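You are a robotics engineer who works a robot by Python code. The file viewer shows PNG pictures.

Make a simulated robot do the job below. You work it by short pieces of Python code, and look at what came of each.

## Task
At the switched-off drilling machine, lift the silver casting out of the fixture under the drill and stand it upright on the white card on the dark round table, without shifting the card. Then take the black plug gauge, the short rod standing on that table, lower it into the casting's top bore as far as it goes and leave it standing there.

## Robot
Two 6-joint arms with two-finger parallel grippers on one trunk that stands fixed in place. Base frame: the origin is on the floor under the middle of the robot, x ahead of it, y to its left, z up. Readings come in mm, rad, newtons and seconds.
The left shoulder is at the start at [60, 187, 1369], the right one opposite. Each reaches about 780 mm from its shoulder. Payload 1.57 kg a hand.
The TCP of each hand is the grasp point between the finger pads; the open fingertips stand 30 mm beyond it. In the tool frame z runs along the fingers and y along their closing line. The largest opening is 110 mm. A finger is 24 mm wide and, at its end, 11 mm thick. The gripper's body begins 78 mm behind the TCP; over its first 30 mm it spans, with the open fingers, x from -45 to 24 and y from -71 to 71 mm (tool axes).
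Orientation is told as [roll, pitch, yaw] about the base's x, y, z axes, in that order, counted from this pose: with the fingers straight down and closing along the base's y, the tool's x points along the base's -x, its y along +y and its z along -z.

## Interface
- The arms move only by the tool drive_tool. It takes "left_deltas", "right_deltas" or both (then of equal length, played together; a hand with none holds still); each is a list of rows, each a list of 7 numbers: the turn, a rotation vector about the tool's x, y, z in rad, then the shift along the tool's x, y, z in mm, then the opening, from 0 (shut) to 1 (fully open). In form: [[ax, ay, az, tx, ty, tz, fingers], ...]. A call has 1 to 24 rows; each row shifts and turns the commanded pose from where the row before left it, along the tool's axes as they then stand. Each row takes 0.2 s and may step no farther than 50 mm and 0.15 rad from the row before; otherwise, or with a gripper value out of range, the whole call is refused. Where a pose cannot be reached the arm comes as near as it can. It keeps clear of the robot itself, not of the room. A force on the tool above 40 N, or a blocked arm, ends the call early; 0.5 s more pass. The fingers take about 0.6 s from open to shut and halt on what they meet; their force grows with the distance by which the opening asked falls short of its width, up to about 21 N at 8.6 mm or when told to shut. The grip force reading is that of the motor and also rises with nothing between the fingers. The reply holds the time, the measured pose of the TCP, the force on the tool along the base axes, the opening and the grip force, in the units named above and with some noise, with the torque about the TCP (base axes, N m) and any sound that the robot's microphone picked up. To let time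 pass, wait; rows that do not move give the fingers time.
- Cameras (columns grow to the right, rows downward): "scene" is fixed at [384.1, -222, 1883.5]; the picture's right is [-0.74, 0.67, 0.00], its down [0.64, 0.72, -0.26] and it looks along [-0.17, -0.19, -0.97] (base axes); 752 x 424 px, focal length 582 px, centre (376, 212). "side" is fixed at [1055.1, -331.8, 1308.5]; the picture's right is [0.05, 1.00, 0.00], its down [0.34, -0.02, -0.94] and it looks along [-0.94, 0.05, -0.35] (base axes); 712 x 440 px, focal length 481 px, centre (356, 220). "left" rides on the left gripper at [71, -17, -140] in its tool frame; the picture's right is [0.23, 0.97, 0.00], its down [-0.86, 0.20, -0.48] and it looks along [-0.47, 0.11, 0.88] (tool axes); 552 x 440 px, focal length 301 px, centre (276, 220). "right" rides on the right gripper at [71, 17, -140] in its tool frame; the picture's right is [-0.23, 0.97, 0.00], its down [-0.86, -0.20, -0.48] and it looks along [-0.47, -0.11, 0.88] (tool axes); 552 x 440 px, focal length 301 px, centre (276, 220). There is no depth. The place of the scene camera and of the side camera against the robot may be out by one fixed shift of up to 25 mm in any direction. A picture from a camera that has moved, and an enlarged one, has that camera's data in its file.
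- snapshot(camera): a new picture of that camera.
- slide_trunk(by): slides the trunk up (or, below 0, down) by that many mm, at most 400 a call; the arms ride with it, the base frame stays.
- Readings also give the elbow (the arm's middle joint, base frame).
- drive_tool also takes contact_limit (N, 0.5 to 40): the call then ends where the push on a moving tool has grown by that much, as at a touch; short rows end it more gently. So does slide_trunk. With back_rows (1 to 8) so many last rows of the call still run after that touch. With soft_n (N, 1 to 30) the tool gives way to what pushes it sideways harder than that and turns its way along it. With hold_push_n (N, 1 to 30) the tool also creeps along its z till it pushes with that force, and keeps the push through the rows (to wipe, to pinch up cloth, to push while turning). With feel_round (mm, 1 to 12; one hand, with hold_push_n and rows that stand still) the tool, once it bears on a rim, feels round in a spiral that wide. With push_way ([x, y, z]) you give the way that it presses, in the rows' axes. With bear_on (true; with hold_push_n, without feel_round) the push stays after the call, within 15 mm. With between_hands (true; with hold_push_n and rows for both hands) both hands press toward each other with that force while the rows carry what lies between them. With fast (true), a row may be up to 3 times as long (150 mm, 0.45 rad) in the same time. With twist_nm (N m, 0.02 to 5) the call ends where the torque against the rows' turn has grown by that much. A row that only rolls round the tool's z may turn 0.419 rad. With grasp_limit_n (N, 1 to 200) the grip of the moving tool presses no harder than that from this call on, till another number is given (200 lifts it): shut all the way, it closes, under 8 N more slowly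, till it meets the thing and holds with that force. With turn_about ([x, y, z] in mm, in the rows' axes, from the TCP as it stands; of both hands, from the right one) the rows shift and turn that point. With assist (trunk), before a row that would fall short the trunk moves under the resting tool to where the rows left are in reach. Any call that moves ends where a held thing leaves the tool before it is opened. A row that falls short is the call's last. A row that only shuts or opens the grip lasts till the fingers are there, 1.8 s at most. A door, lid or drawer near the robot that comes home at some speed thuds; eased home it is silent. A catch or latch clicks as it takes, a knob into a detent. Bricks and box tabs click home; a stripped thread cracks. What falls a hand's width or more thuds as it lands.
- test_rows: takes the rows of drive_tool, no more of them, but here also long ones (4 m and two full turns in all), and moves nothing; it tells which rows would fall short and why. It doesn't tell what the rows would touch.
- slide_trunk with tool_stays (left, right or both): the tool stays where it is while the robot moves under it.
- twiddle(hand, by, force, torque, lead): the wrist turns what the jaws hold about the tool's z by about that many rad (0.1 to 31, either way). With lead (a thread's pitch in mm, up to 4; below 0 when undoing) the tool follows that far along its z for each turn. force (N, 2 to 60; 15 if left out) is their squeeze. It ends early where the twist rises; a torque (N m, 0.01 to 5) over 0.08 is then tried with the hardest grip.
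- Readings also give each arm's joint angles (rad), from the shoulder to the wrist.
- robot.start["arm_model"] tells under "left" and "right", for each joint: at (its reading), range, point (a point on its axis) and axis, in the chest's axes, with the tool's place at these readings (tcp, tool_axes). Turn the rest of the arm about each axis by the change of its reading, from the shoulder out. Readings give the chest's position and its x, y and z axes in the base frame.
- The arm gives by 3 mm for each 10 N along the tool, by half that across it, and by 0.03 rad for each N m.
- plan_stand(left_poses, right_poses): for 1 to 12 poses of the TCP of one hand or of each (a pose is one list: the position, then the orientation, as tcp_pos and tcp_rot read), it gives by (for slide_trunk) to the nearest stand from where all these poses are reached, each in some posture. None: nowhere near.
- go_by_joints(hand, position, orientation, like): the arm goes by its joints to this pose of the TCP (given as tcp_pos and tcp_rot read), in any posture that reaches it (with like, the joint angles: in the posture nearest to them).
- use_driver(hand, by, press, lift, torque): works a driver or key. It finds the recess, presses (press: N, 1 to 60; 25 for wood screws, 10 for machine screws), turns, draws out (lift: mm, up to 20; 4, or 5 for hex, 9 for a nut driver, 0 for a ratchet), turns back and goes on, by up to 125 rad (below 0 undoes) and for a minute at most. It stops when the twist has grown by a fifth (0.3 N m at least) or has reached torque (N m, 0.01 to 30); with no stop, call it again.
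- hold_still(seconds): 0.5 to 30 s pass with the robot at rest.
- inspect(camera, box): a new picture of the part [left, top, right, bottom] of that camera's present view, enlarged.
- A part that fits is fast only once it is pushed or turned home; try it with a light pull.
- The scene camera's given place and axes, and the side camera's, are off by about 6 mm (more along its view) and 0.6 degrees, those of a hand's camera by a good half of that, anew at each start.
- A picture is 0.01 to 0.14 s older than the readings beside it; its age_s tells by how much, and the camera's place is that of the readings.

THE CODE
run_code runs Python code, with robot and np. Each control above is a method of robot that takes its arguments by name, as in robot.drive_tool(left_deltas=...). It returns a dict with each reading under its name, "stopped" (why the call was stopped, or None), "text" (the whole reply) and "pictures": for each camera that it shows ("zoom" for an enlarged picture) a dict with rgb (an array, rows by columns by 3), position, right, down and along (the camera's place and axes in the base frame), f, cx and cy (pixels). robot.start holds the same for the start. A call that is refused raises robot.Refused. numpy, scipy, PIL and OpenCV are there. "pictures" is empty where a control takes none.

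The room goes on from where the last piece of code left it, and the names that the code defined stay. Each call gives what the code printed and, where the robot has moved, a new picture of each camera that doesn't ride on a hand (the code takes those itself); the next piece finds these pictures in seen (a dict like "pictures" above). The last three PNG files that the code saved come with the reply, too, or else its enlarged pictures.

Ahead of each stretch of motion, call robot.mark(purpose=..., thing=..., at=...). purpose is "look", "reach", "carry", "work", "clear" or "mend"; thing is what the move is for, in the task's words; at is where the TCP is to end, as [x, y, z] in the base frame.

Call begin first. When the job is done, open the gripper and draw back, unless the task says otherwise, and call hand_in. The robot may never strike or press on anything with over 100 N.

Request:
begin()

```text
The code runs in /workdir/runs/start0.
time_s: 0.0
left_tcp_pos: [406.3, -18.6, 1269.7]
left_tcp_rot: [-0.002, -0.002, 0.001]
left_force: [0.5, 0.8, 0.1]
left_ft_torque: [-0.01, 0.0, 0.01]
left_finger_gap: 110.0
left_grip_force: 0.0
left_joint angles: [-0.536, 0.496, 0.0, 1.581, -0.002, 1.065, 0.538]
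left_elbow: [203.7, 104.3, 1604.4]
right_tcp_pos: [141.2, -433.7, 1317.3]
right_tcp_rot: [0.001, 0.001, 0.0]
right_force: [0.4, -0.6, 0.3]
right_ft_torque: [-0.02, -0.02, -0.01]
right_finger_gap: 109.8
right_grip_force: 0.1
right_joint angles: [1.25, -0.038, 0.0, 2.122, 0.0, 1.056, -1.25]
right_elbow: [67.5, -210.0, 1658.5]
trunk travel left (down, up): [-897.0, 93.0]
chest position: [0.5, -1.6, 1367.8]
chest axes: [[1.0, 0.0, -0.0003], [0.0, 1.0, 0.0011], [0.0003, -0.0011, 1.0]]
at 0 s; pictures: scene, side
```

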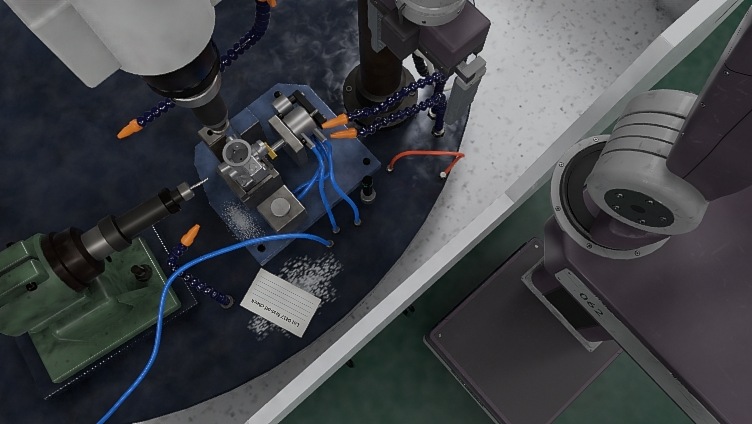

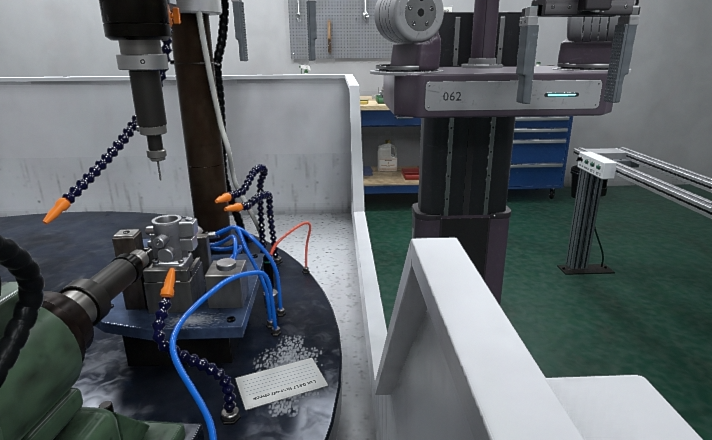

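```python
import os
from PIL import Image
print(robot.start.keys())
print(robot.start['arm_model'])
for k,v in robot.start['pictures'].items():
    print(k,{a:b for a,b in v.items() if a!='rgb'})
def save(p,name):
    Image.fromarray(p['rgb']).save(name)
z1=robot.inspect(camera='scene',box=[190,90,330,230])['pictures']['zoom']
z2=robot.inspect(camera='side',box=[100,140,260,320])['pictures']['zoom']
z3=robot.inspect(camera='scene',box=[300,130,440,270])['pictures']['zoom']
for i,z in enumerate([z1,z2,z3]):
    print({a:b for a,b in z.items() if a!='rgb'},z['rgb'].shape)
    save(z,f'z{i+1}.png')
```

```text
dict_keys(['stopped', 'text', 'time_s', 'left_tcp_pos', 'left_tcp_rot', 'left_force', 'left_ft_torque', 'left_finger_gap', 'left_grip_force', 'left_joint angles', 'left_elbow', 'right_tcp_pos', 'right_tcp_rot', 'right_force', 'right_ft_torque', 'right_finger_gap', 'right_grip_force', 'right_joint angles', 'right_elbow', 'trunk travel left (down, up)', 'chest position', 'chest axes', 'pictures', 'arm_model'])
{'left': {'at': [-0.53529, 0.49532, 0.0, 1.5804, -0.00087, 1.06378, 0.53739], 'range': [[-2.25147, 2.25147], [-0.31416, 2.70526], [0.0, 0.0], [0.03491, 2.56563], [-2.86234, 2.86234], [-0.95993, 2.00713], [-3.00197, 3.00197]], 'point': [[59.6, 188.8, -99.9], [59.5, 188.9, 0.1], [94.5, 168.2, 75.6], [201.5, 104.9, 235.8], [276.0, 60.8, 226.2], [404.6, -15.6, 143.6], [404.8, -15.7, 73.6]], 'axis': [[-0.0003, 0.0011, 1.0], [0.5101, 0.8601, -0.0008], [0.0, 0.0, 0.0], [0.5101, 0.8601, -0.0008], [-0.7529, 0.4469, 0.483], [0.5104, 0.8599, 0.0], [-0.0024, 0.0015, 1.0]], 'slides': [False, False, False, False, False, False, False], 'tcp': [405.2, -15.9, -99.4], 'tool_axes': [[-1.0, -0.0017, -0.0024], [-0.0017, 1.0, -0.0015], [0.0024, -0.0015, -1.0]]}, 'right': {'at': [1.24983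, -0.03805, 0.0, 2.12284, -0.00017, 1.0568, -1.24983], 'range': [[-2.25147, 2.25147], [-0.31416, 2.70526], [0.0, 0.0], [0.03491, 2.56563], [-2.86234, 2.86234], [-0.95993, 2.00713], [-3.00197, 3.00197]], 'point': [[59.6, -185.9, -99.4], [59.5, -185.8, 0.6], [58.5, -182.6, 86.2], [66.5, -206.8, 287.3], [93.8, -288.9, 277.0], [140.8, -430.2, 193.1], [140.8, -430.3, 123.1]], 'axis': [[0.0003, -0.0011, -1.0], [0.949, 0.3154, 0.0], [0.0, 0.0, 0.0], [0.949, 0.3154, 0.0], [0.2748, -0.8269, -0.4906], [0.9489, 0.3155, -0.0001], [0.0003, -0.0012, -1.0]], 'slides': [False, False, False, False, False, False, False], 'tcp': [140.8, -430.5, -49.9], 'tool_axes': [[-1.0, 0.0001, -0.0003], [0.0001, 1.0, -0.0012], [0.0003, -0.0012, -1.0]]}}
scene {'position': array([ 384.1, -222. , 1883.5]), 'right': array([-0.7447,  0.6674,  0.    ]), 'down': array([ 0.6442,  0.7188, -0.2616]), 'along': array([-0.1746, -0.1948, -0.9652]), 'f': 582.5, 'cx': 376.0, 'cy': 212.0, 'age_s': 0.041}
right {'position': array([  70.8, -417.1, 1459. ]), 'right': array([2.271e-01, 9.739e-01, 6.000e-04]), 'down': array([ 0.8551, -0.1996,  0.4784]), 'along': array([ 0.466 , -0.1082, -0.8781]), 'f': 301.0, 'cx': 276.0, 'cy': 220.0, 'age_s': 0.045}
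left {'position': array([ 334.7,  -35. , 1408.1]), 'right': array([-2.299e-01,  9.732e-01, -7.000e-04]), 'down': array([0.8535, 0.2019, 0.4805]), 'along': array([ 0.4677,  0.1099, -0.877 ]), 'f': 301.0, 'cx': 276.0, 'cy': 220.0, 'age_s': 0.044}
side {'position': array([1055.1, -331.8, 1308.5]), 'right': array([0.0487, 0.9988, 0.    ]), 'down': array([ 0.345 , -0.0168, -0.9385]), 'along': array([-0.9373,  0.0457, -0.3454]), 'f': 480.6, 'cx': 356.0, 'cy': 220.0, 'age_s': 0.024}
{'position': array([ 384.1, -222. , 1883.5]), 'right': array([-0.7447,  0.6674,  0.    ]), 'down': array([ 0.6442,  0.7188, -0.2616]), 'along': array([-0.1746, -0.1948, -0.9652]), 'f': 1764.0, 'cx': 727.3, 'cy': 369.5, 'age_s': 0.041} (424, 752, 3)
{'position': array([1055.1, -331.8, 1308.5]), 'right': array([0.0487, 0.9988, 0.    ]), 'down': array([ 0.345 , -0.0168, -0.9385]), 'along': array([-0.9373,  0.0457, -0.3454]), 'f': 1174.8, 'cx': 786.2, 'cy': 195.6, 'age_s': 0.024} (440, 712, 3)
{'position': array([ 384.1, -222. , 1883.5]), 'right': array([-0.7447,  0.6674,  0.    ]), 'down': array([ 0.6442,  0.7188, -0.2616]), 'along': array([-0.1746, -0.1948, -0.9652]), 'f': 1764.0, 'cx': 394.2, 'cy': 248.3, 'age_s': 0.041} (424, 752, 3)
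at 0 s; pictures: z1.png, z2.png, z3.png
```

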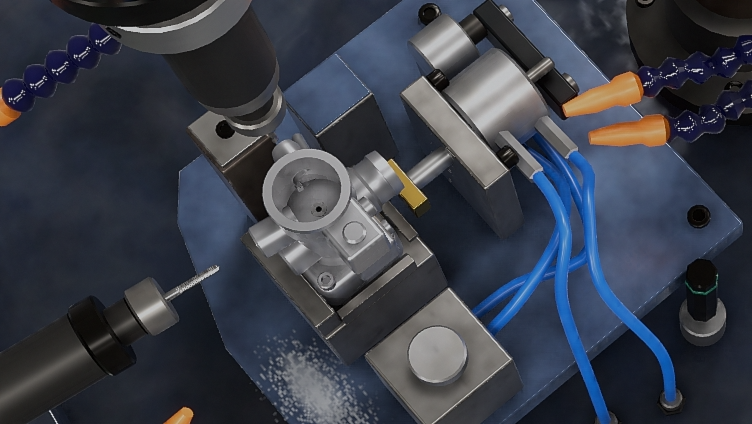

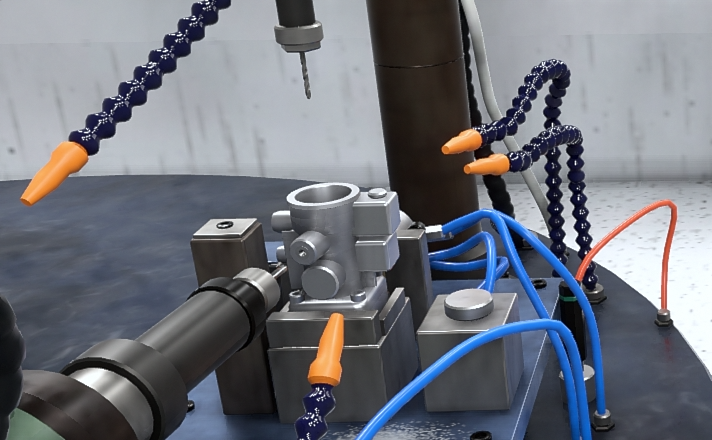

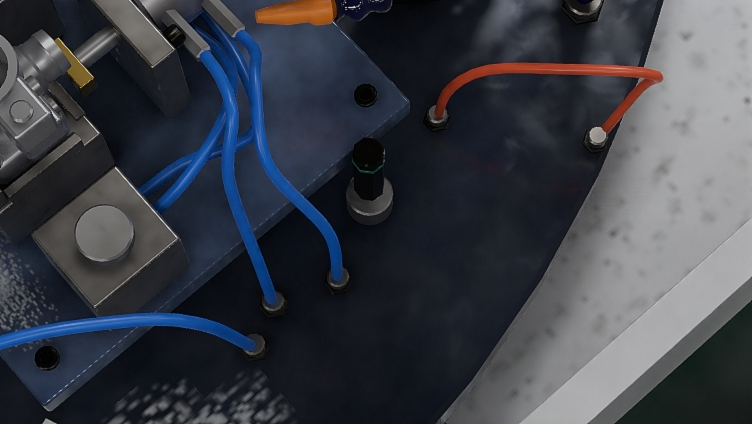

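```python
pr=robot.snapshot(camera='right')['pictures']['right']
save(pr,'r.png')
pr0=pr
sc1=robot.inspect(camera='scene',box=[205,125,285,205])['pictures']['zoom']
sd1=robot.inspect(camera='side',box=[130,205,220,295])['pictures']['zoom']
save(sc1,'z1.png');save(sd1,'z2.png')
for z in (sc1,sd1): print({a:b for a,b in z.items() if a!='rgb'})
```

```text
{'position': array([ 384.1, -222. , 1883.5]), 'right': array([-0.7447,  0.6674,  0.    ]), 'down': array([ 0.6442,  0.7188, -0.2616]), 'along': array([-0.1746, -0.1948, -0.9652]), 'f': 3087.1, 'cx': 1070.3, 'cy': 461.1, 'age_s': 0.041}
{'position': array([1055.1, -331.8, 1308.5]), 'right': array([0.0487, 0.9988, 0.    ]), 'down': array([ 0.345 , -0.0168, -0.9385]), 'along': array([-0.9373,  0.0457, -0.3454]), 'f': 2349.6, 'cx': 1240.9, 'cy': 73.3, 'age_s': 0.024}
at 0 s; pictures: r.png, z1.png, z2.png
```

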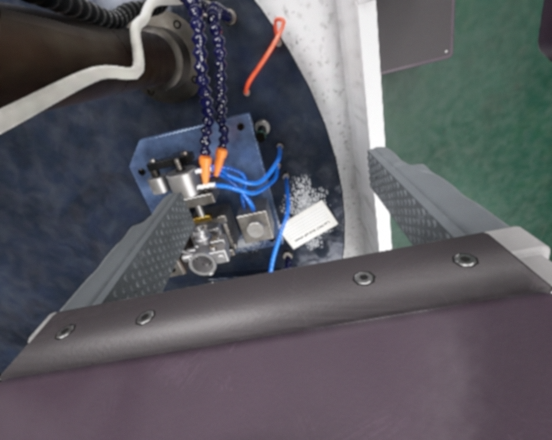

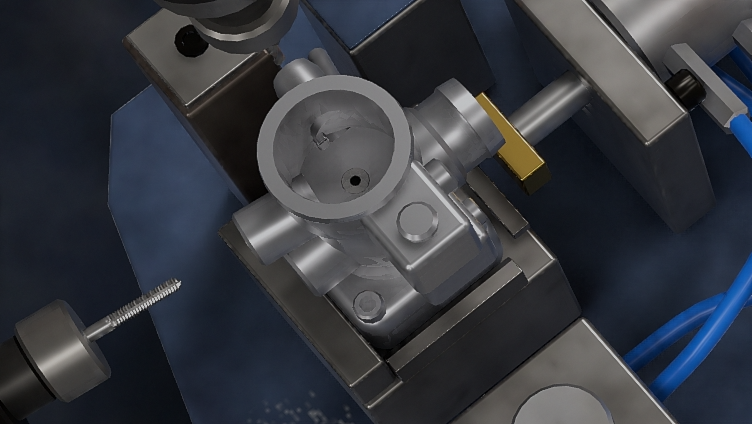

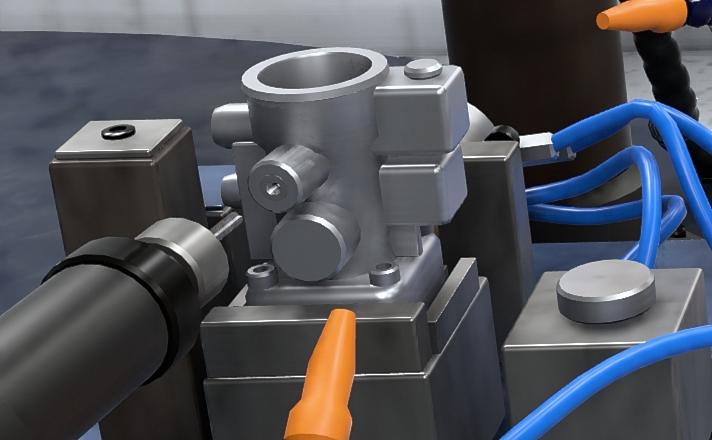

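```python
r1=robot.inspect(camera='right',box=[165,195,265,285])['pictures']['zoom']
r2=robot.inspect(camera='right',box=[215,95,315,185])['pictures']['zoom']
r3=robot.inspect(camera='right',box=[260,180,360,270])['pictures']['zoom']
save(r1,'z1.png');save(r2,'z2.png');save(r3,'z3.png')
for z in (r1,r2,r3): print({a:b for a,b in z.items() if a!='rgb'})
```

```text
{'position': array([  70.8, -417.1, 1459. ]), 'right': array([2.271e-01, 9.739e-01, 6.000e-04]), 'down': array([ 0.8551, -0.1996,  0.4784]), 'along': array([ 0.466 , -0.1082, -0.8781]), 'f': 1471.5, 'cx': 574.2, 'cy': 122.2, 'age_s': 0.045}
{'position': array([  70.8, -417.1, 1459. ]), 'right': array([2.271e-01, 9.739e-01, 6.000e-04]), 'down': array([ 0.8551, -0.1996,  0.4784]), 'along': array([ 0.466 , -0.1082, -0.8781]), 'f': 1471.5, 'cx': 329.8, 'cy': 611.1, 'age_s': 0.045}
{'position': array([  70.8, -417.1, 1459. ]), 'right': array([2.271e-01, 9.739e-01, 6.000e-04]), 'down': array([ 0.8551, -0.1996,  0.4784]), 'along': array([ 0.466 , -0.1082, -0.8781]), 'f': 1471.5, 'cx': 109.8, 'cy': 195.6, 'age_s': 0.045}
at 0 s; pictures: z1.png, z2.png, z3.png
```

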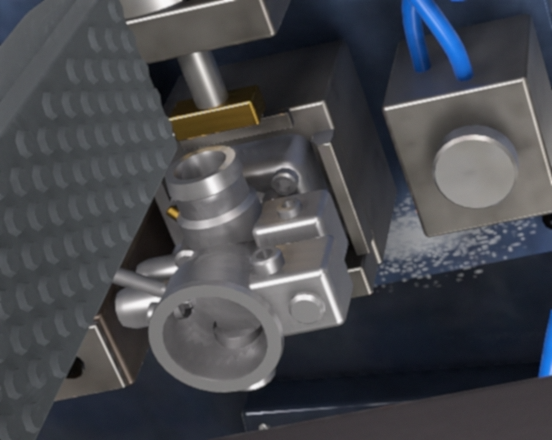

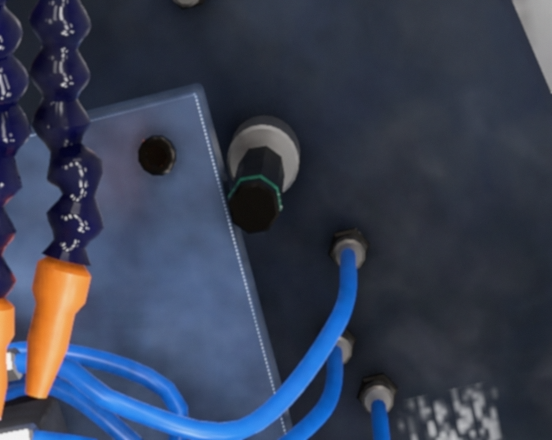

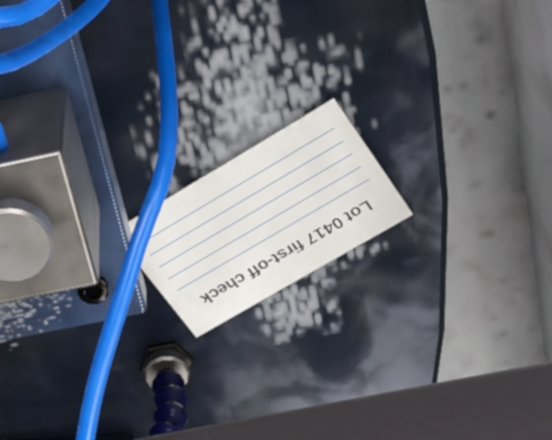

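```python
sc2=robot.inspect(camera='scene',box=[335,155,405,225])['pictures']['zoom']
sd2=robot.inspect(camera='side',box=[230,240,310,320])['pictures']['zoom']
sd3=robot.inspect(camera='side',box=[215,320,345,430])['pictures']['zoom']
save(sc2,'z1.png');save(sd2,'z2.png');save(sd3,'z3.png')
for z in (sc2,sd2,sd3): print({a:b for a,b in z.items() if a!='rgb'})
```

```text
{'position': array([ 384.1, -222. , 1883.5]), 'right': array([-0.7447,  0.6674,  0.    ]), 'down': array([ 0.6442,  0.7188, -0.2616]), 'along': array([-0.1746, -0.1948, -0.9652]), 'f': 3528.1, 'cx': 412.3, 'cy': 345.3, 'age_s': 0.041}
{'position': array([1055.1, -331.8, 1308.5]), 'right': array([0.0487, 0.9988, 0.    ]), 'down': array([ 0.345 , -0.0168, -0.9385]), 'along': array([-0.9373,  0.0457, -0.3454]), 'f': 2643.3, 'cx': 829.0, 'cy': -110.0, 'age_s': 0.024}
{'position': array([1055.1, -331.8, 1308.5]), 'right': array([0.0487, 0.9988, 0.    ]), 'down': array([ 0.345 , -0.0168, -0.9385]), 'along': array([-0.9373,  0.0457, -0.3454]), 'f': 1922.4, 'cx': 660.0, 'cy': -400.0, 'age_s': 0.024}
at 0 s; pictures: z1.png, z2.png, z3.png
```

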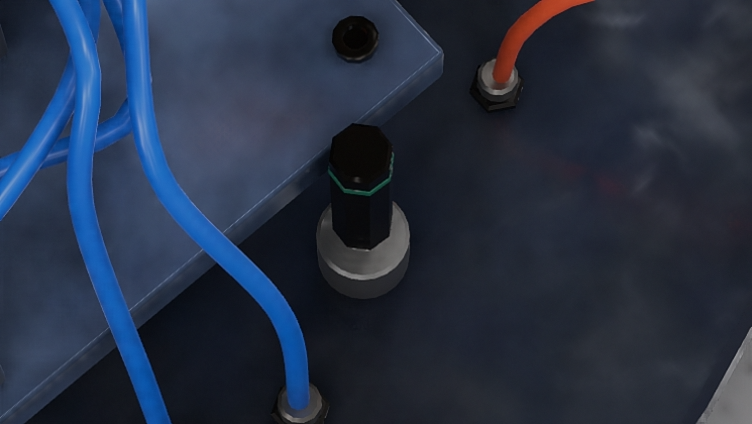

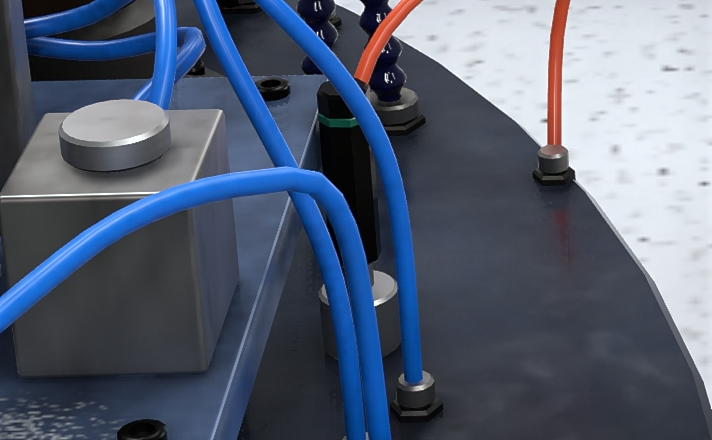

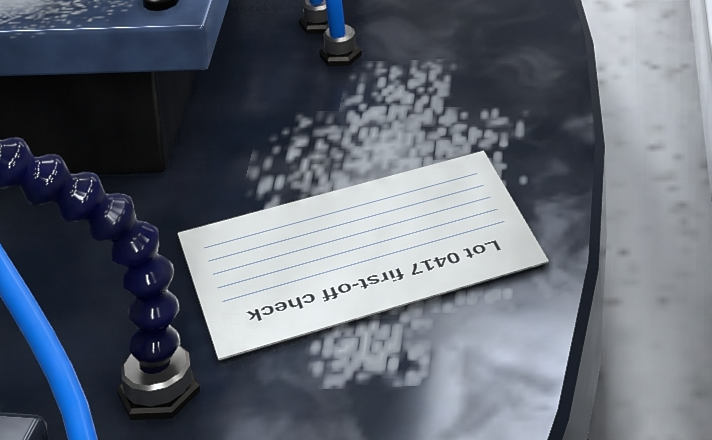

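```python
sc3=robot.inspect(camera='scene',box=[225,250,335,350])['pictures']['zoom']
save(sc3,'z1.png')
print({a:b for a,b in sc3.items() if a!='rgb'})
def ray(p,u,v):
    d=np.array(p['along'])+np.array(p['right'])*(u-p['cx'])/p['f']+np.array(p['down'])*(v-p['cy'])/p['f']
    return np.array(p['position'],float),d/np.linalg.norm(d)
def tri(obs):
    A=np.zeros((3,3));b=np.zeros(3)
    rs=[ray(*o) for o in obs]
    for o,d in rs:
        M=np.eye(3)-np.outer(d,d);A+=M;b+=M@o
    x=np.linalg.solve(A,b)
    return x.round(1),[round(float(np.linalg.norm((np.eye(3)-np.outer(d,d))@(x-o))),1) for o,d in rs]
def onz(p,u,v,z):
    o,d=ray(p,u,v);return (o+d*(z-o[2])/d[2]).round(1)
def proj(p,X):
    d=np.array(X,float)-p['position'];w=d@np.array(p['along'])
    return np.stack([p['cx']+p['f']*(d@np.array(p['right']))/w,p['cy']+p['f']*(d@np.array(p['down']))/w],-1)
print('bore',tri([(sc1,334,147),(sd1,315,72)]),tri([(sc1,334,147),(r1,216,338)]),tri([(sd1,315,72),(r1,216,338)]))
print('gauge top',tri([(sc2,360,151),(sd2,342,88)]),tri([(sc2,360,151),(r2,254,207)]),tri([(sd2,342,88),(r2,254,207)]))
print('card',tri([(sd3,485,151),(r3,334,98)]),tri([(sd3,549,262),(r3,413,213)]),tri([(sd3,219,359),(r3,197,337)]))
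```

```text
{'position': array([ 384.1, -222. , 1883.5]), 'right': array([-0.7447,  0.6674,  0.    ]), 'down': array([ 0.6442,  0.7188, -0.2616]), 'along': array([-0.1746, -0.1948, -0.9652]), 'f': 2469.7, 'cx': 783.0, 'cy': -161.1, 'age_s': 0.041}
bore (array([ 327.9, -599.2, 1047.4]), [3.1, 3.1]) (array([ 329.7, -595.8, 1067.9]), [2.4, 2.4]) (array([ 337.5, -598.5, 1052.6]), [6.4, 6.4])
gauge top (array([ 181.3, -467.5,  914.6]), [3.3, 3.3]) (array([ 185.1, -469.3,  929.5]), [2.3, 2.3]) (array([ 188. , -468. ,  917.3]), [4.7, 4.7])
card (array([ 383.1, -375.6,  818.4]), [3.9, 3.9]) (array([ 454.3, -347.9,  819.1]), [3.1, 3.1]) (array([ 501. , -466. ,  820.3]), [4.5, 4.5])
at 0 s; pictures: z1.png
```

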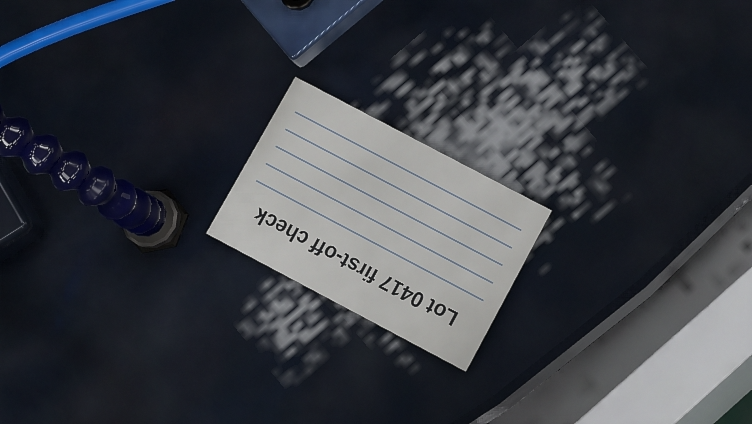

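```python
sd4=robot.inspect(camera='side',box=[500,20,650,120])['pictures']['zoom']
sd5=robot.inspect(camera='side',box=[140,0,270,80])['pictures']['zoom']
sc4=robot.inspect(camera='scene',box=[370,30,510,140])['pictures']['zoom']
import cv2
from scipy.spatial.transform import Rotation as Rot
R0=np.diag([-1.,1,-1])
def Rof(rpy): return Rot.from_euler('xyz',rpy).as_matrix()@R0
def rpyof(R): return Rot.from_matrix(R@R0.T).as_euler('xyz')
def fingertips(pos,rot,gap):
    R=Rof(rot);out=[]
    for s in (-1,1):
        for x in (-12,12):
            for t in (0,11):
                out.append(np.array(pos)+R@np.array([x,s*(gap/2+t),30]))
    return np.array(out)
def draw(p,pts,name,col=(255,0,0)):
    im=p['rgb'].copy()
    for q in proj(p,pts):
        cv2.circle(im,(int(round(q[0])),int(round(q[1]))),2,col,-1)
    Image.fromarray(im).save(name)
S=robot.start
fl=fingertips(S['left_tcp_pos'],S['left_tcp_rot'],110);fr=fingertips(S['right_tcp_pos'],S['right_tcp_rot'],110)
draw(sd4,fl,'z1.png');draw(sd5,fr,'z2.png');draw(sc4,fr,'z3.png')
print(np.c_[fl,proj(sd4,fl)].round(1));print(np.c_[fr,proj(sd5,fr),proj(sc4,fr)].round(1))
```

```text
[[ 418.4  -73.6 1239.8  151.   346.4]
 [ 418.4  -84.6 1239.9  114.9  346.5]
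 [ 394.4  -73.7 1239.8  121.1  338.2]
 [ 394.4  -84.7 1239.8   86.2  338.3]
 [ 418.3   36.4 1239.6  509.3  345.2]
 [ 418.3   47.4 1239.6  544.8  345.1]
 [ 394.3   36.3 1239.6  467.3  337. ]
 [ 394.3   47.3 1239.5  501.7  336.9]]
[[ 153.2 -488.7 1287.2  558.5  306.6  109.1   81.3]
 [ 153.2 -499.7 1287.2  523.9  306.7   84.6   56.8]
 [ 129.2 -488.7 1287.3  571.2  304.7  169.    33.5]
 [ 129.2 -499.7 1287.2  537.5  304.8  144.4    9.3]
 [ 153.2 -378.7 1287.3  902.2  305.8  363.5  335.2]
 [ 153.2 -367.7 1287.4  936.3  305.7  389.9  361.6]
 [ 129.2 -378.7 1287.4  905.9  303.9  423.7  284.2]
 [ 129.2 -367.7 1287.4  939.2  303.9  450.1  310.2]]
at 0 s; pictures: z1.png, z2.png, z3.png
```

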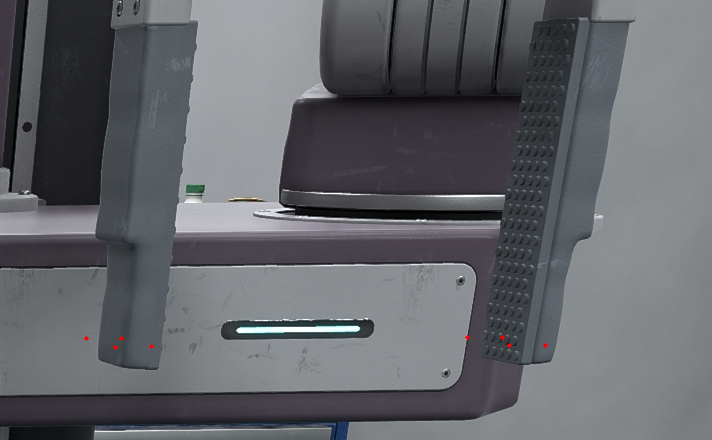

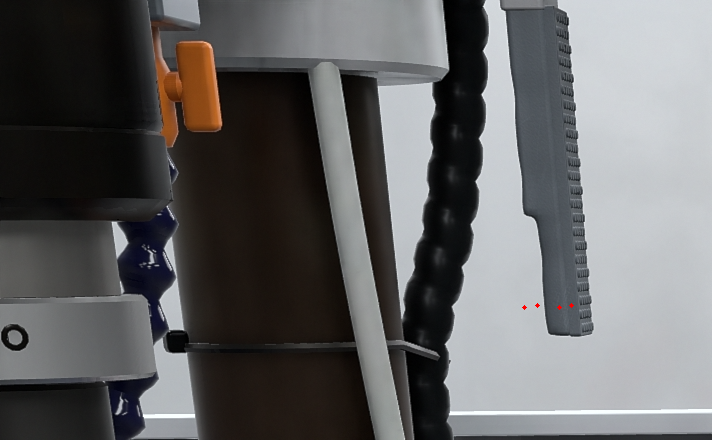

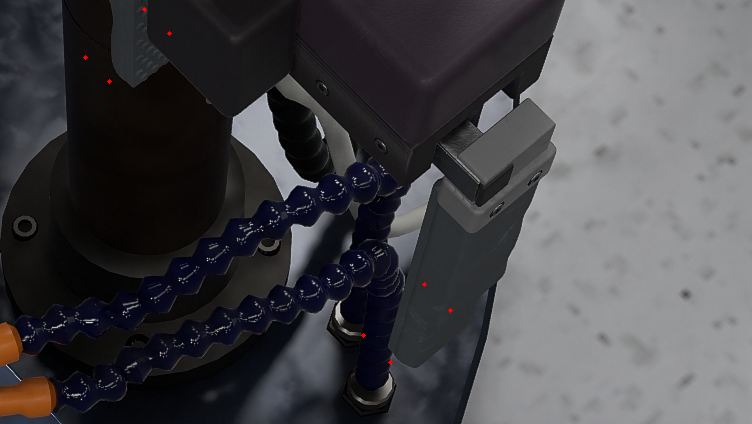

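```python
from scipy.optimize import least_squares
def camname(p):
    pos=np.array(p['position'])
    if abs(pos[2]-1883.5)<1: return 'scene'
    if abs(pos[0]-1055.1)<1: return 'side'
    return 'right'
known=[(sd4,fl[0],160,369),(sd4,fl[3],99,359),(sd4,fl[4],520,364),(sd4,fl[5],554,362),(sd4,fl[6],481,356),
(sd5,fr[1],547,335),(sd5,fr[2],593,333),(sd5,fr[0],581,336),(sc4,fr[5],413,369),(sc4,fr[0],133,88)]
feat={'bore':[(sc1,334,147),(sd1,315,72),(r1,216,338)],
'gtop':[(sc2,360,151),(sd2,342,88),(r2,254,207)],
'c1':[(sd3,485,151),(r3,334,98),(sc3,551,211)],
'c2':[(sd3,549,262),(r3,413,213),(sc3,466,371)],
'c3':[(sd3,219,359),(r3,197,337),(sc3,206,234)],
'c4':[(sd3,178,233),(sc3,296,77)],
'plug':[(sc1,417,220),(sd1,423,66),(r1,307,308)],
'button':[(z1,437,354),(sd1,606,277),(r1,475,170)],
'pcorner':[(sc2,443,51),(r2,198,91)],
'pbolt':[(sc2,355,36),(r2,156,157),(sd2,273,84)],
'pbolt2':[(r3,92,291),(sd2,141,428),(z3,47,356)],
'fit1':[(sc2,298,402),(sd2,415,380),(r2,348,251)],
'post':[(sc1,190,39),(sd1,118,130)],
'cscrew':[(sc1,368,303),(sd1,384,268)],
}
def corr(p,x):
    n=camname(p);q=dict(p)
    i={'scene':0,'side':6,'right':12}[n]
    B=np.array([p['right'],p['down'],p['along']]).T
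    Rn=B@Rot.from_rotvec(x[i+3:i+6]).as_matrix()
    q['position']=np.array(p['position'])+B@x[i:i+3]+(x[18:21] if n!='right' else 0)
    q['right'],q['down'],q['along']=Rn.T
    return q
def bundle():
    names=list(feat)
    X0=np.concatenate([np.zeros(21)]+[tri(feat[n])[0] for n in names])
    sig=np.array([3.5,3.5,7,.006,.006,.006]*2+[2,2,4,.004,.004,.004]+[12]*3)
    def res(x):
        r=list(x[:21]/sig)
        for p,X,u,v in known: r+=list((proj(corr(p,x),X)-[u,v])/3)
        for k,n in enumerate(names):
            X=x[21+3*k:24+3*k]
            for p,u,v in feat[n]: r+=list((proj(corr(p,x),X)-[u,v])/(1.5 if camname(p)!='right' else 2.5))
        return np.array(r)
    s=least_squares(res,X0,x_scale='jac',loss='soft_l1')
    cov=np.linalg.inv(s.jac.T@s.jac);sd=np.sqrt(np.diag(cov))
    print('cam',s.x[:21].round(4),'cost',s.cost,'maxres',np.abs(s.fun).max())
    P={}
    for k,n in enumerate(names):
        P[n]=s.x[21+3*k:24+3*k];print(n,P[n].round(1),sd[21+3*k:24+3*k].round(1),[np.round(proj(corr(p,s.x),P[n])-[u,v],1).tolist() for p,u,v in feat[n]])
    return s.x[:21],P
np.set_printoptions(suppress=True,linewidth=160)
CX,P=bundle()
C=lambda p:corr(p,CX)
```

```text
cam [-1.6633 -0.2212  2.1199 -0.0031  0.0022 -0.0066  0.9379 -1.2286  0.8142 -0.0018 -0.0052  0.0054  0.1123 -0.2001  4.0881  0.0003 -0.0009  0.0028  4.2768
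 -4.0512  8.417 ] cost 7.666669867328235 maxres 1.5164413352409383
bore [ 335.4 -602.  1057.6] [1.2 1.  1.1] [[-0.4, -0.1], [0.3, -0.1], [0.0, -0.8]]
gtop [ 187.8 -472.1  923.9] [1.6 1.  1.2] [[-0.2, -0.1], [0.5, 0.0], [-0.8, 0.1]]
c1 [ 381.1 -380.7  823. ] [1.8 1.2 1.5] [[-0.4, -0.0], [0.0, 0.1], [0.3, 0.3]]
c2 [ 451.5 -353.2  822.7] [1.7 1.3 1.5] [[0.1, -0.1], [-1.1, -0.3], [-0.0, 0.3]]
c3 [ 498.2 -471.2  823.4] [1.7 1.5 1.6] [[0.0, -0.1], [-0.5, -0.8], [-0.2, 0.2]]
c4 [ 426.8 -499.1  822.8] [1.8 1.5 1.7] [[0.3, 0.1], [-0.3, -0.3]]
plug [ 331.3 -568.9 1057.3] [1.2 1.  1.1] [[0.0, 0.0], [0.1, 0.0], [-0.3, 0.2]]
button [ 335.3 -516.7  982.2] [1.4 1.1 1.1] [[0.2, -1.2], [0.3, 0.4], [0.4, 1.6]]
pcorner [ 146.7 -482.1  912.1] [1.8 1.3 3. ] [[0.1, 0.0], [-0.2, 0.2]]
pbolt [ 163.9 -501.6  915.6] [1.7 1.1 1.3] [[-0.0, 0.5], [1.4, -1.9], [-1.4, -0.3]]
pbolt2 [ 401.4 -502.4  916.9] [1.5 1.2 1.3] [[-0.1, -0.8], [-0.0, -0.1], [-0.3, 0.3]]
fit1 [ 236.6 -446.9  832.2] [1.9 1.2 1.6] [[0.3, -0.9], [0.2, 0.4], [1.2, 3.8]]
post [ 345.2 -663.1 1043. ] [1.4 1.2 1.3] [[0.3, 0.3], [-0.4, -0.1]]
cscrew [ 354.7 -582.6  996.6] [1.4 1.1 1.2] [[0.2, 0.2], [-0.3, -0.1]]
at 0 s; pictures: none, as the robot has not moved
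```

```python
sc5=robot.inspect(camera='scene',box=[295,55,475,255])['pictures']['zoom']
sd6=robot.inspect(camera='side',box=[190,155,330,345])['pictures']['zoom']
r4=robot.inspect(camera='right',box=[150,0,330,220])['pictures']['zoom']
def savebig(p,name,k=2):
    im=cv2.resize(p['rgb'],None,fx=k,fy=k,interpolation=cv2.INTER_CUBIC)
    im=(255*(im/255.)**0.7).astype(np.uint8)
    Image.fromarray(im).save(name)
savebig(sc5,'z1.png');savebig(sd6,'z2.png');savebig(r4,'z3.png')
```

```text
at 0 s; pictures: z1.png, z2.png, z3.png
```

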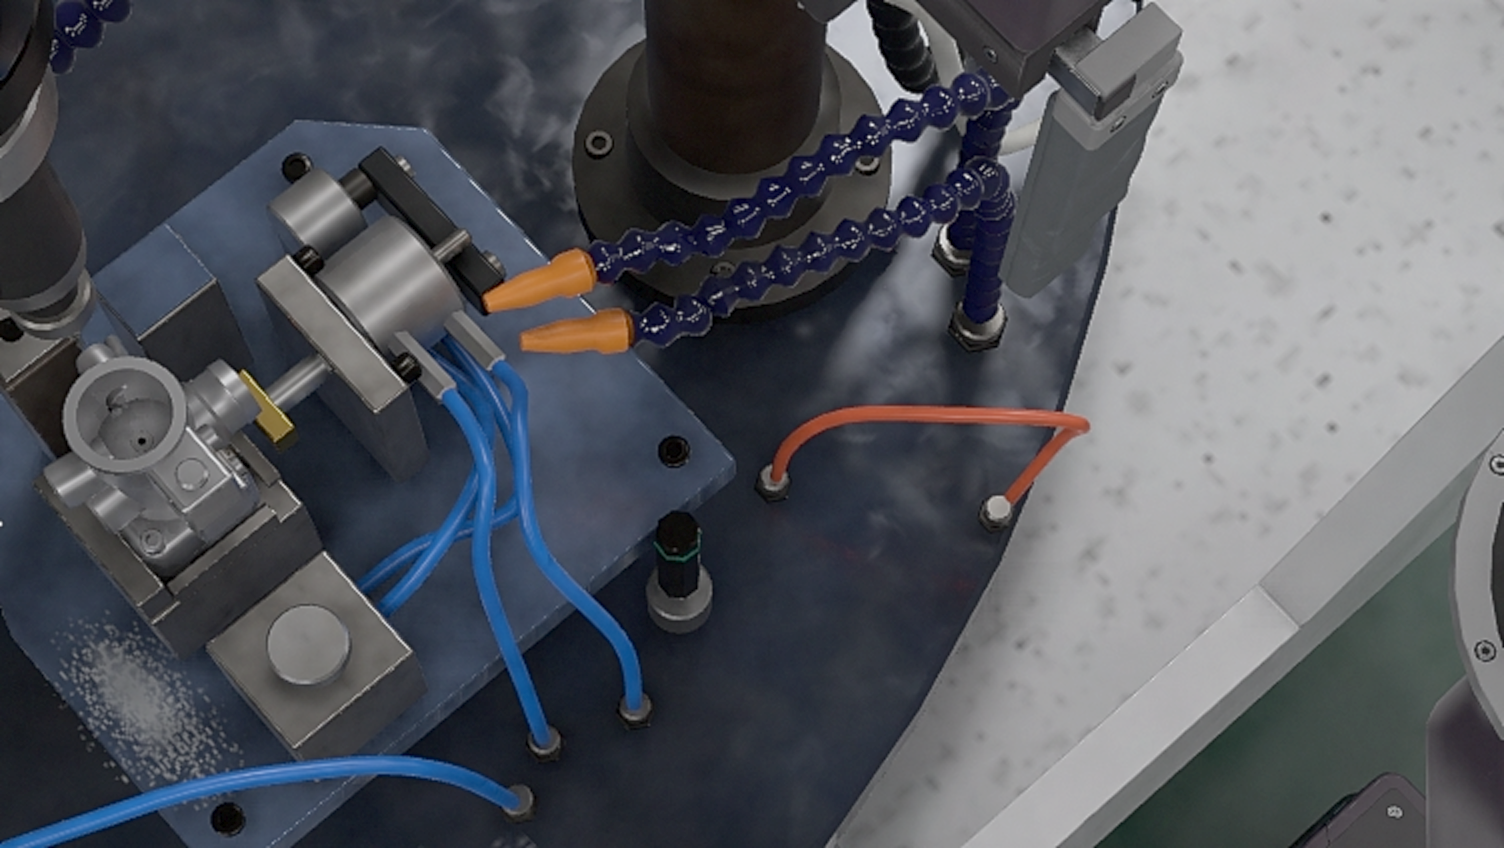

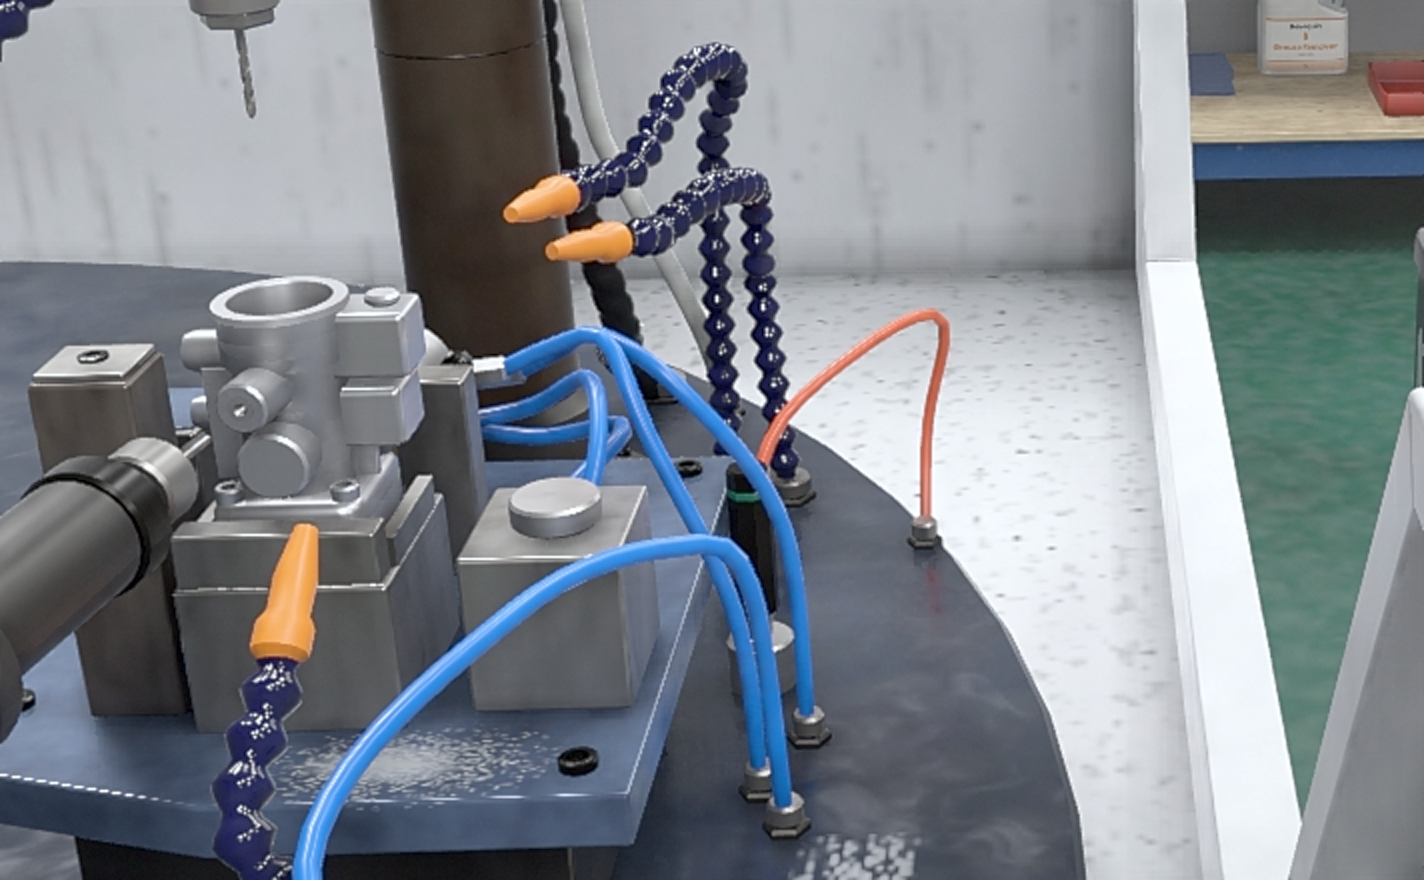

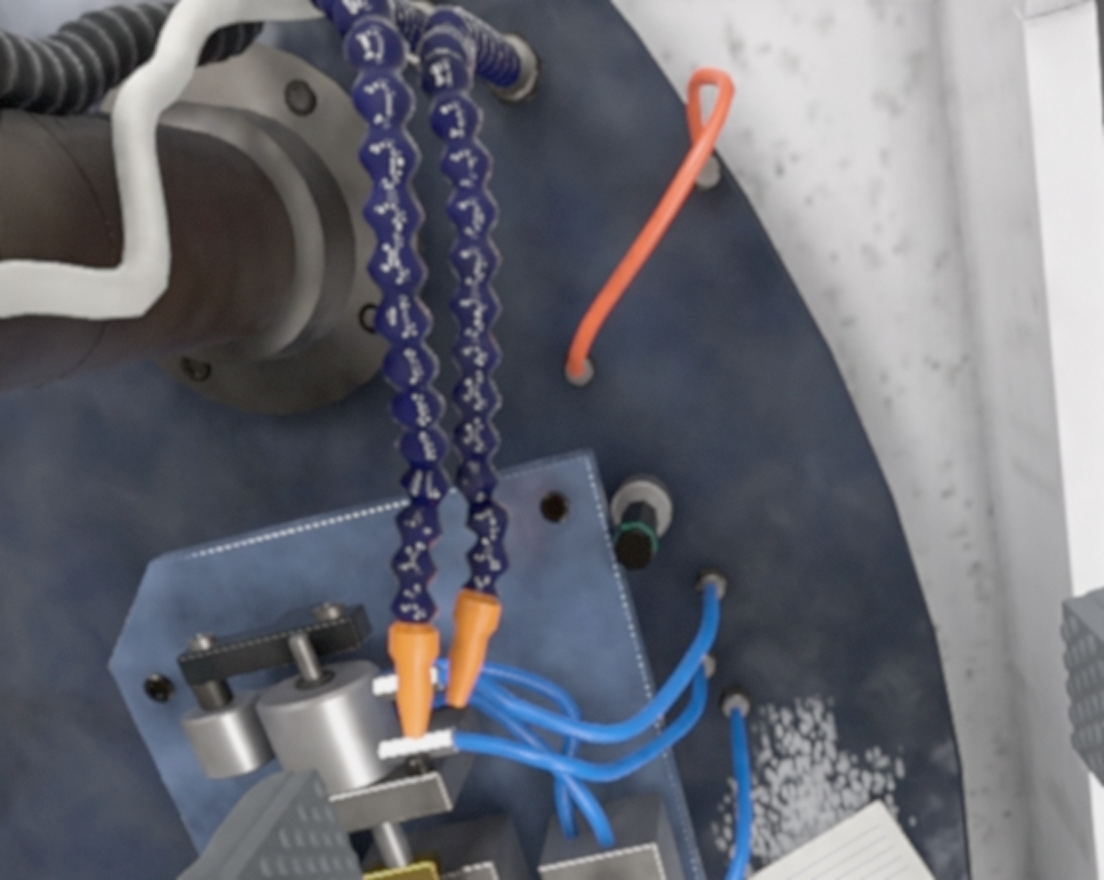

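```python
SC=S['pictures']['scene'];SD=S['pictures']['side']
def T(name,*obs):
    x,e=tri([(C(p),u,v) for p,u,v in obs]);print(name,x,e);return x
h=lambda p,u,v:(p,u/2,v/2)
T('noz1 tip',h(sc5,488,303),h(sd6,511,214),h(r4,414,733))
T('noz2 tip',h(sc5,523,342),h(sd6,552,251),h(r4,456,703))
T('noz1 base',h(sc5,592,268),h(sd6,570,190),h(r4,414,625))
T('noz2 base',h(sc5,633,328),h(sd6,622,240),h(r4,482,595))
T('loc1 top',h(sc5,972,92),h(sd6,715,62))
T('loc2 top',h(sc5,975,185),h(sd6,740,186),h(r4,445,60))
T('red top',h(sc5,1080,424),h(sd6,935,316),h(r4,715,78))
T('wall kink in',h(sc5,1259,584),h(sd6,1146,261),h(r4,1024,18))
T('wall kink out',h(sc5,1298,626),h(sd6,1196,261))
T('drill tip',(sc1,279,66),h(sd6,251,117),(r1,166,290))
T('drill tip2',(sc1,279,66),h(sd6,251,117))
T('nest wall corner',(sc1,384,363),(sd1,420,305))
T('nest wall2',(sc1,513,258),(sd1,461,259),(r1,315,145))
T('nest floor',(sc1,552,258),(sd1,484,278))
T('boss1',(sc1,247,238),(sd1,272,188))
T('boss2',(sc1,300,275),(sd1,309,246))
T('block corner',(sc1,409,268),(sd1,444,89),(r1,338,322))
T('block corner2',(sc1,466,218),(sd1,459,68),(r1,326,268))
T('brass',(sc1,545,163),(r1,252,99))
T('intake top',(sc1,478,108),(r1,203,170))
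T('tap tip',(sc1,180,284),(sd1,240,225))
T('clampplate',(sc1,683,113),(sd1,515,143),(r1,268,33))
T('fit2',h(sc5,545,740),h(sd6,760,775))
T('fit3',h(sc5,518,801),h(sd6,786,805),h(r4,736,706))
T('noz3 tip',(SC,198,226),h(sd6,305,527))
T('noz3 base',(SC,186,243),h(sd6,280,650))
# curves: match by epipolar
def curve(name,pa,A,pb,B):
    B=np.array(B,float);s=np.r_[0,np.cumsum(np.linalg.norm(np.diff(B,axis=0),axis=1))]
    t=np.linspace(0,s[-1],400);Bi=np.c_[np.interp(t,s,B[:,0]),np.interp(t,s,B[:,1])]
    out=[]
    for a in A:
        o1,d1=ray(C(pa),*a);best=None
        for b in Bi:
            o2,d2=ray(cb:=C(pb),*b);n=np.cross(d1,d2);e=abs((o2-o1)@n)/np.linalg.norm(n)
            if best is None or e<best[0]:best=(e,b)
        x,e=tri([(C(pa),*a),(C(pb),*best[1])]);out.append(x);print(name,x,e[0])
    return np.array(out)
H1=curve('h1',sc5,np.array([(505,372),(518,420),(524,500),(545,560),(590,610),(625,650),(634,700)])/2,sd6,np.array([(520,360),(590,335),(640,355),(700,405),(750,460),(785,530),(800,620),(806,710)])/2)
H2=curve('h2',sc5,np.array([(455,402),(483,460),(482,540),(495,610),(522,680),(540,730)])/2,sd6,np.array([(510,365),(590,333),(615,355),(640,420),(690,510),(730,590),(750,680),(758,765)])/2)
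H3=curve('h3',sc5,np.array([(505,797),(450,774),(380,764),(300,770),(200,788),(100,812),(5,840)])/2,sd6,np.array([(783,795),(768,700),(755,600),(730,552),(690,543),(600,562),(500,622),(400,710),(330,800),(308,870)])/2)
```

```text
noz1 tip [ 207.2 -553.9 1045.3] [0.5, 0.3, 0.2]
noz2 tip [ 204.5 -539.9 1028.7] [0.8, 0.4, 0.4]
noz1 base [ 169.2 -539.7 1043.5] [0.4, 0.9, 1.3]
noz2 base [ 168.9 -519.3 1021.2] [1.3, 0.5, 1.1]
loc1 top [  20.8 -496.4 1058.7] [2.4, 2.4]
loc2 top [  13.7 -487.1  993.3] [5.3, 5.7, 5.2]
red top [  30.9 -397.9  930.5] [4.3, 2.2, 2.7]
wall kink in [  38.7 -295.2  960.8] [0.8, 0.6, 0.2]
wall kink out [  39.5 -271.8  960.7] [0.3, 0.3]
drill tip [ 314.5 -606.4 1101. ] [20.8, 15.4, 25.2]
drill tip2 [ 336.4 -601.4 1121.9] [0.5, 0.5]
nest wall corner [ 362.7 -569.2  986.6] [0.9, 0.9]
nest wall2 [ 311.5 -571.6  979.7] [0.4, 0.3, 0.7]
nest floor [ 301.  -567.7  967.3] [0.1, 0.1]
boss1 [ 370.2 -607.9 1032. ] [0.0, 0.0]
boss2 [ 365.3 -599.7 1009.3] [1.5, 1.5]
block corner [ 341.5 -560.9 1053.2] [0.2, 0.9, 1.1]
block corner2 [ 320.3 -560.7 1052.6] [1.2, 0.2, 1.2]
brass [ 284.9 -586.1  986.9] [0.1, 0.1]
intake top [ 292.7 -600.2 1019. ] [0.2, 0.2]
tap tip [ 393.5 -610.2 1029.9] [0.3, 0.3]
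clampplate [ 250.3 -565.6 1000.9] [5.7, 3.0, 5.2]
fit2 [ 275.9 -462.1  827.9] [0.4, 0.4]
fit3 [ 303.  -448.6  830.9] [0.5, 0.4, 0.1]
noz3 tip [ 451.1 -561.6 1027.3] [0.4, 0.4]
noz3 base [ 483.2 -561.7 1003.8] [0.8, 0.8]
h1 [ 208.5 -549.5  986.3] 0.1
h1 [ 219.7 -527.2  997.4] 0.0
h1 [ 238.7 -501.5  995.6] 0.1
h1 [ 245.9 -482.2  980.4] 0.1
h1 [ 241.5 -462.7  952.1] 0.0
h1 [ 235.3 -450.7  910. ] 0.0
h1 [ 235.6 -447.8  835.5] 0.0
h2 [ 232.3 -550.6  992.7] 0.0
h2 [ 241.9 -520.4 1007.3] 0.0
h2 [ 259.7 -502.7  986.6] 0.0
h2 [ 270.  -486.8  954.6] 0.0
h2 [ 275.5 -468.6  911.7] 0.0
h2 [ 276.3 -463.1  843.2] 0.0
h3 [ 307.2 -449.8  846.5] 0.0
h3 [ 324.5 -452.4  935.1] 0.1
h3 [ 344.1 -466.1  965.1] 0.0
h3 [ 368.7 -482.1  974.7] 0.1
h3 [ 401.3 -499.4  981.6] 0.1
h3 [ 435.1 -517.   981.8] 0.0
h3 [ 468.6 -533.9  976.6] 0.0
at 0 s; pictures: none, as the robot has not moved
```

```python
sc6=robot.inspect(camera='scene',box=[345,0,515,130])['pictures']['zoom']
sd7=robot.inspect(camera='side',box=[490,0,670,110])['pictures']['zoom']
sd8=robot.inspect(camera='side',box=[60,0,260,200])['pictures']['zoom']
savebig(sc6,'z1.png');savebig(sd7,'z2.png');savebig(sd8,'z3.png')
```

```text
at 0 s; pictures: z1.png, z2.png, z3.png
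```

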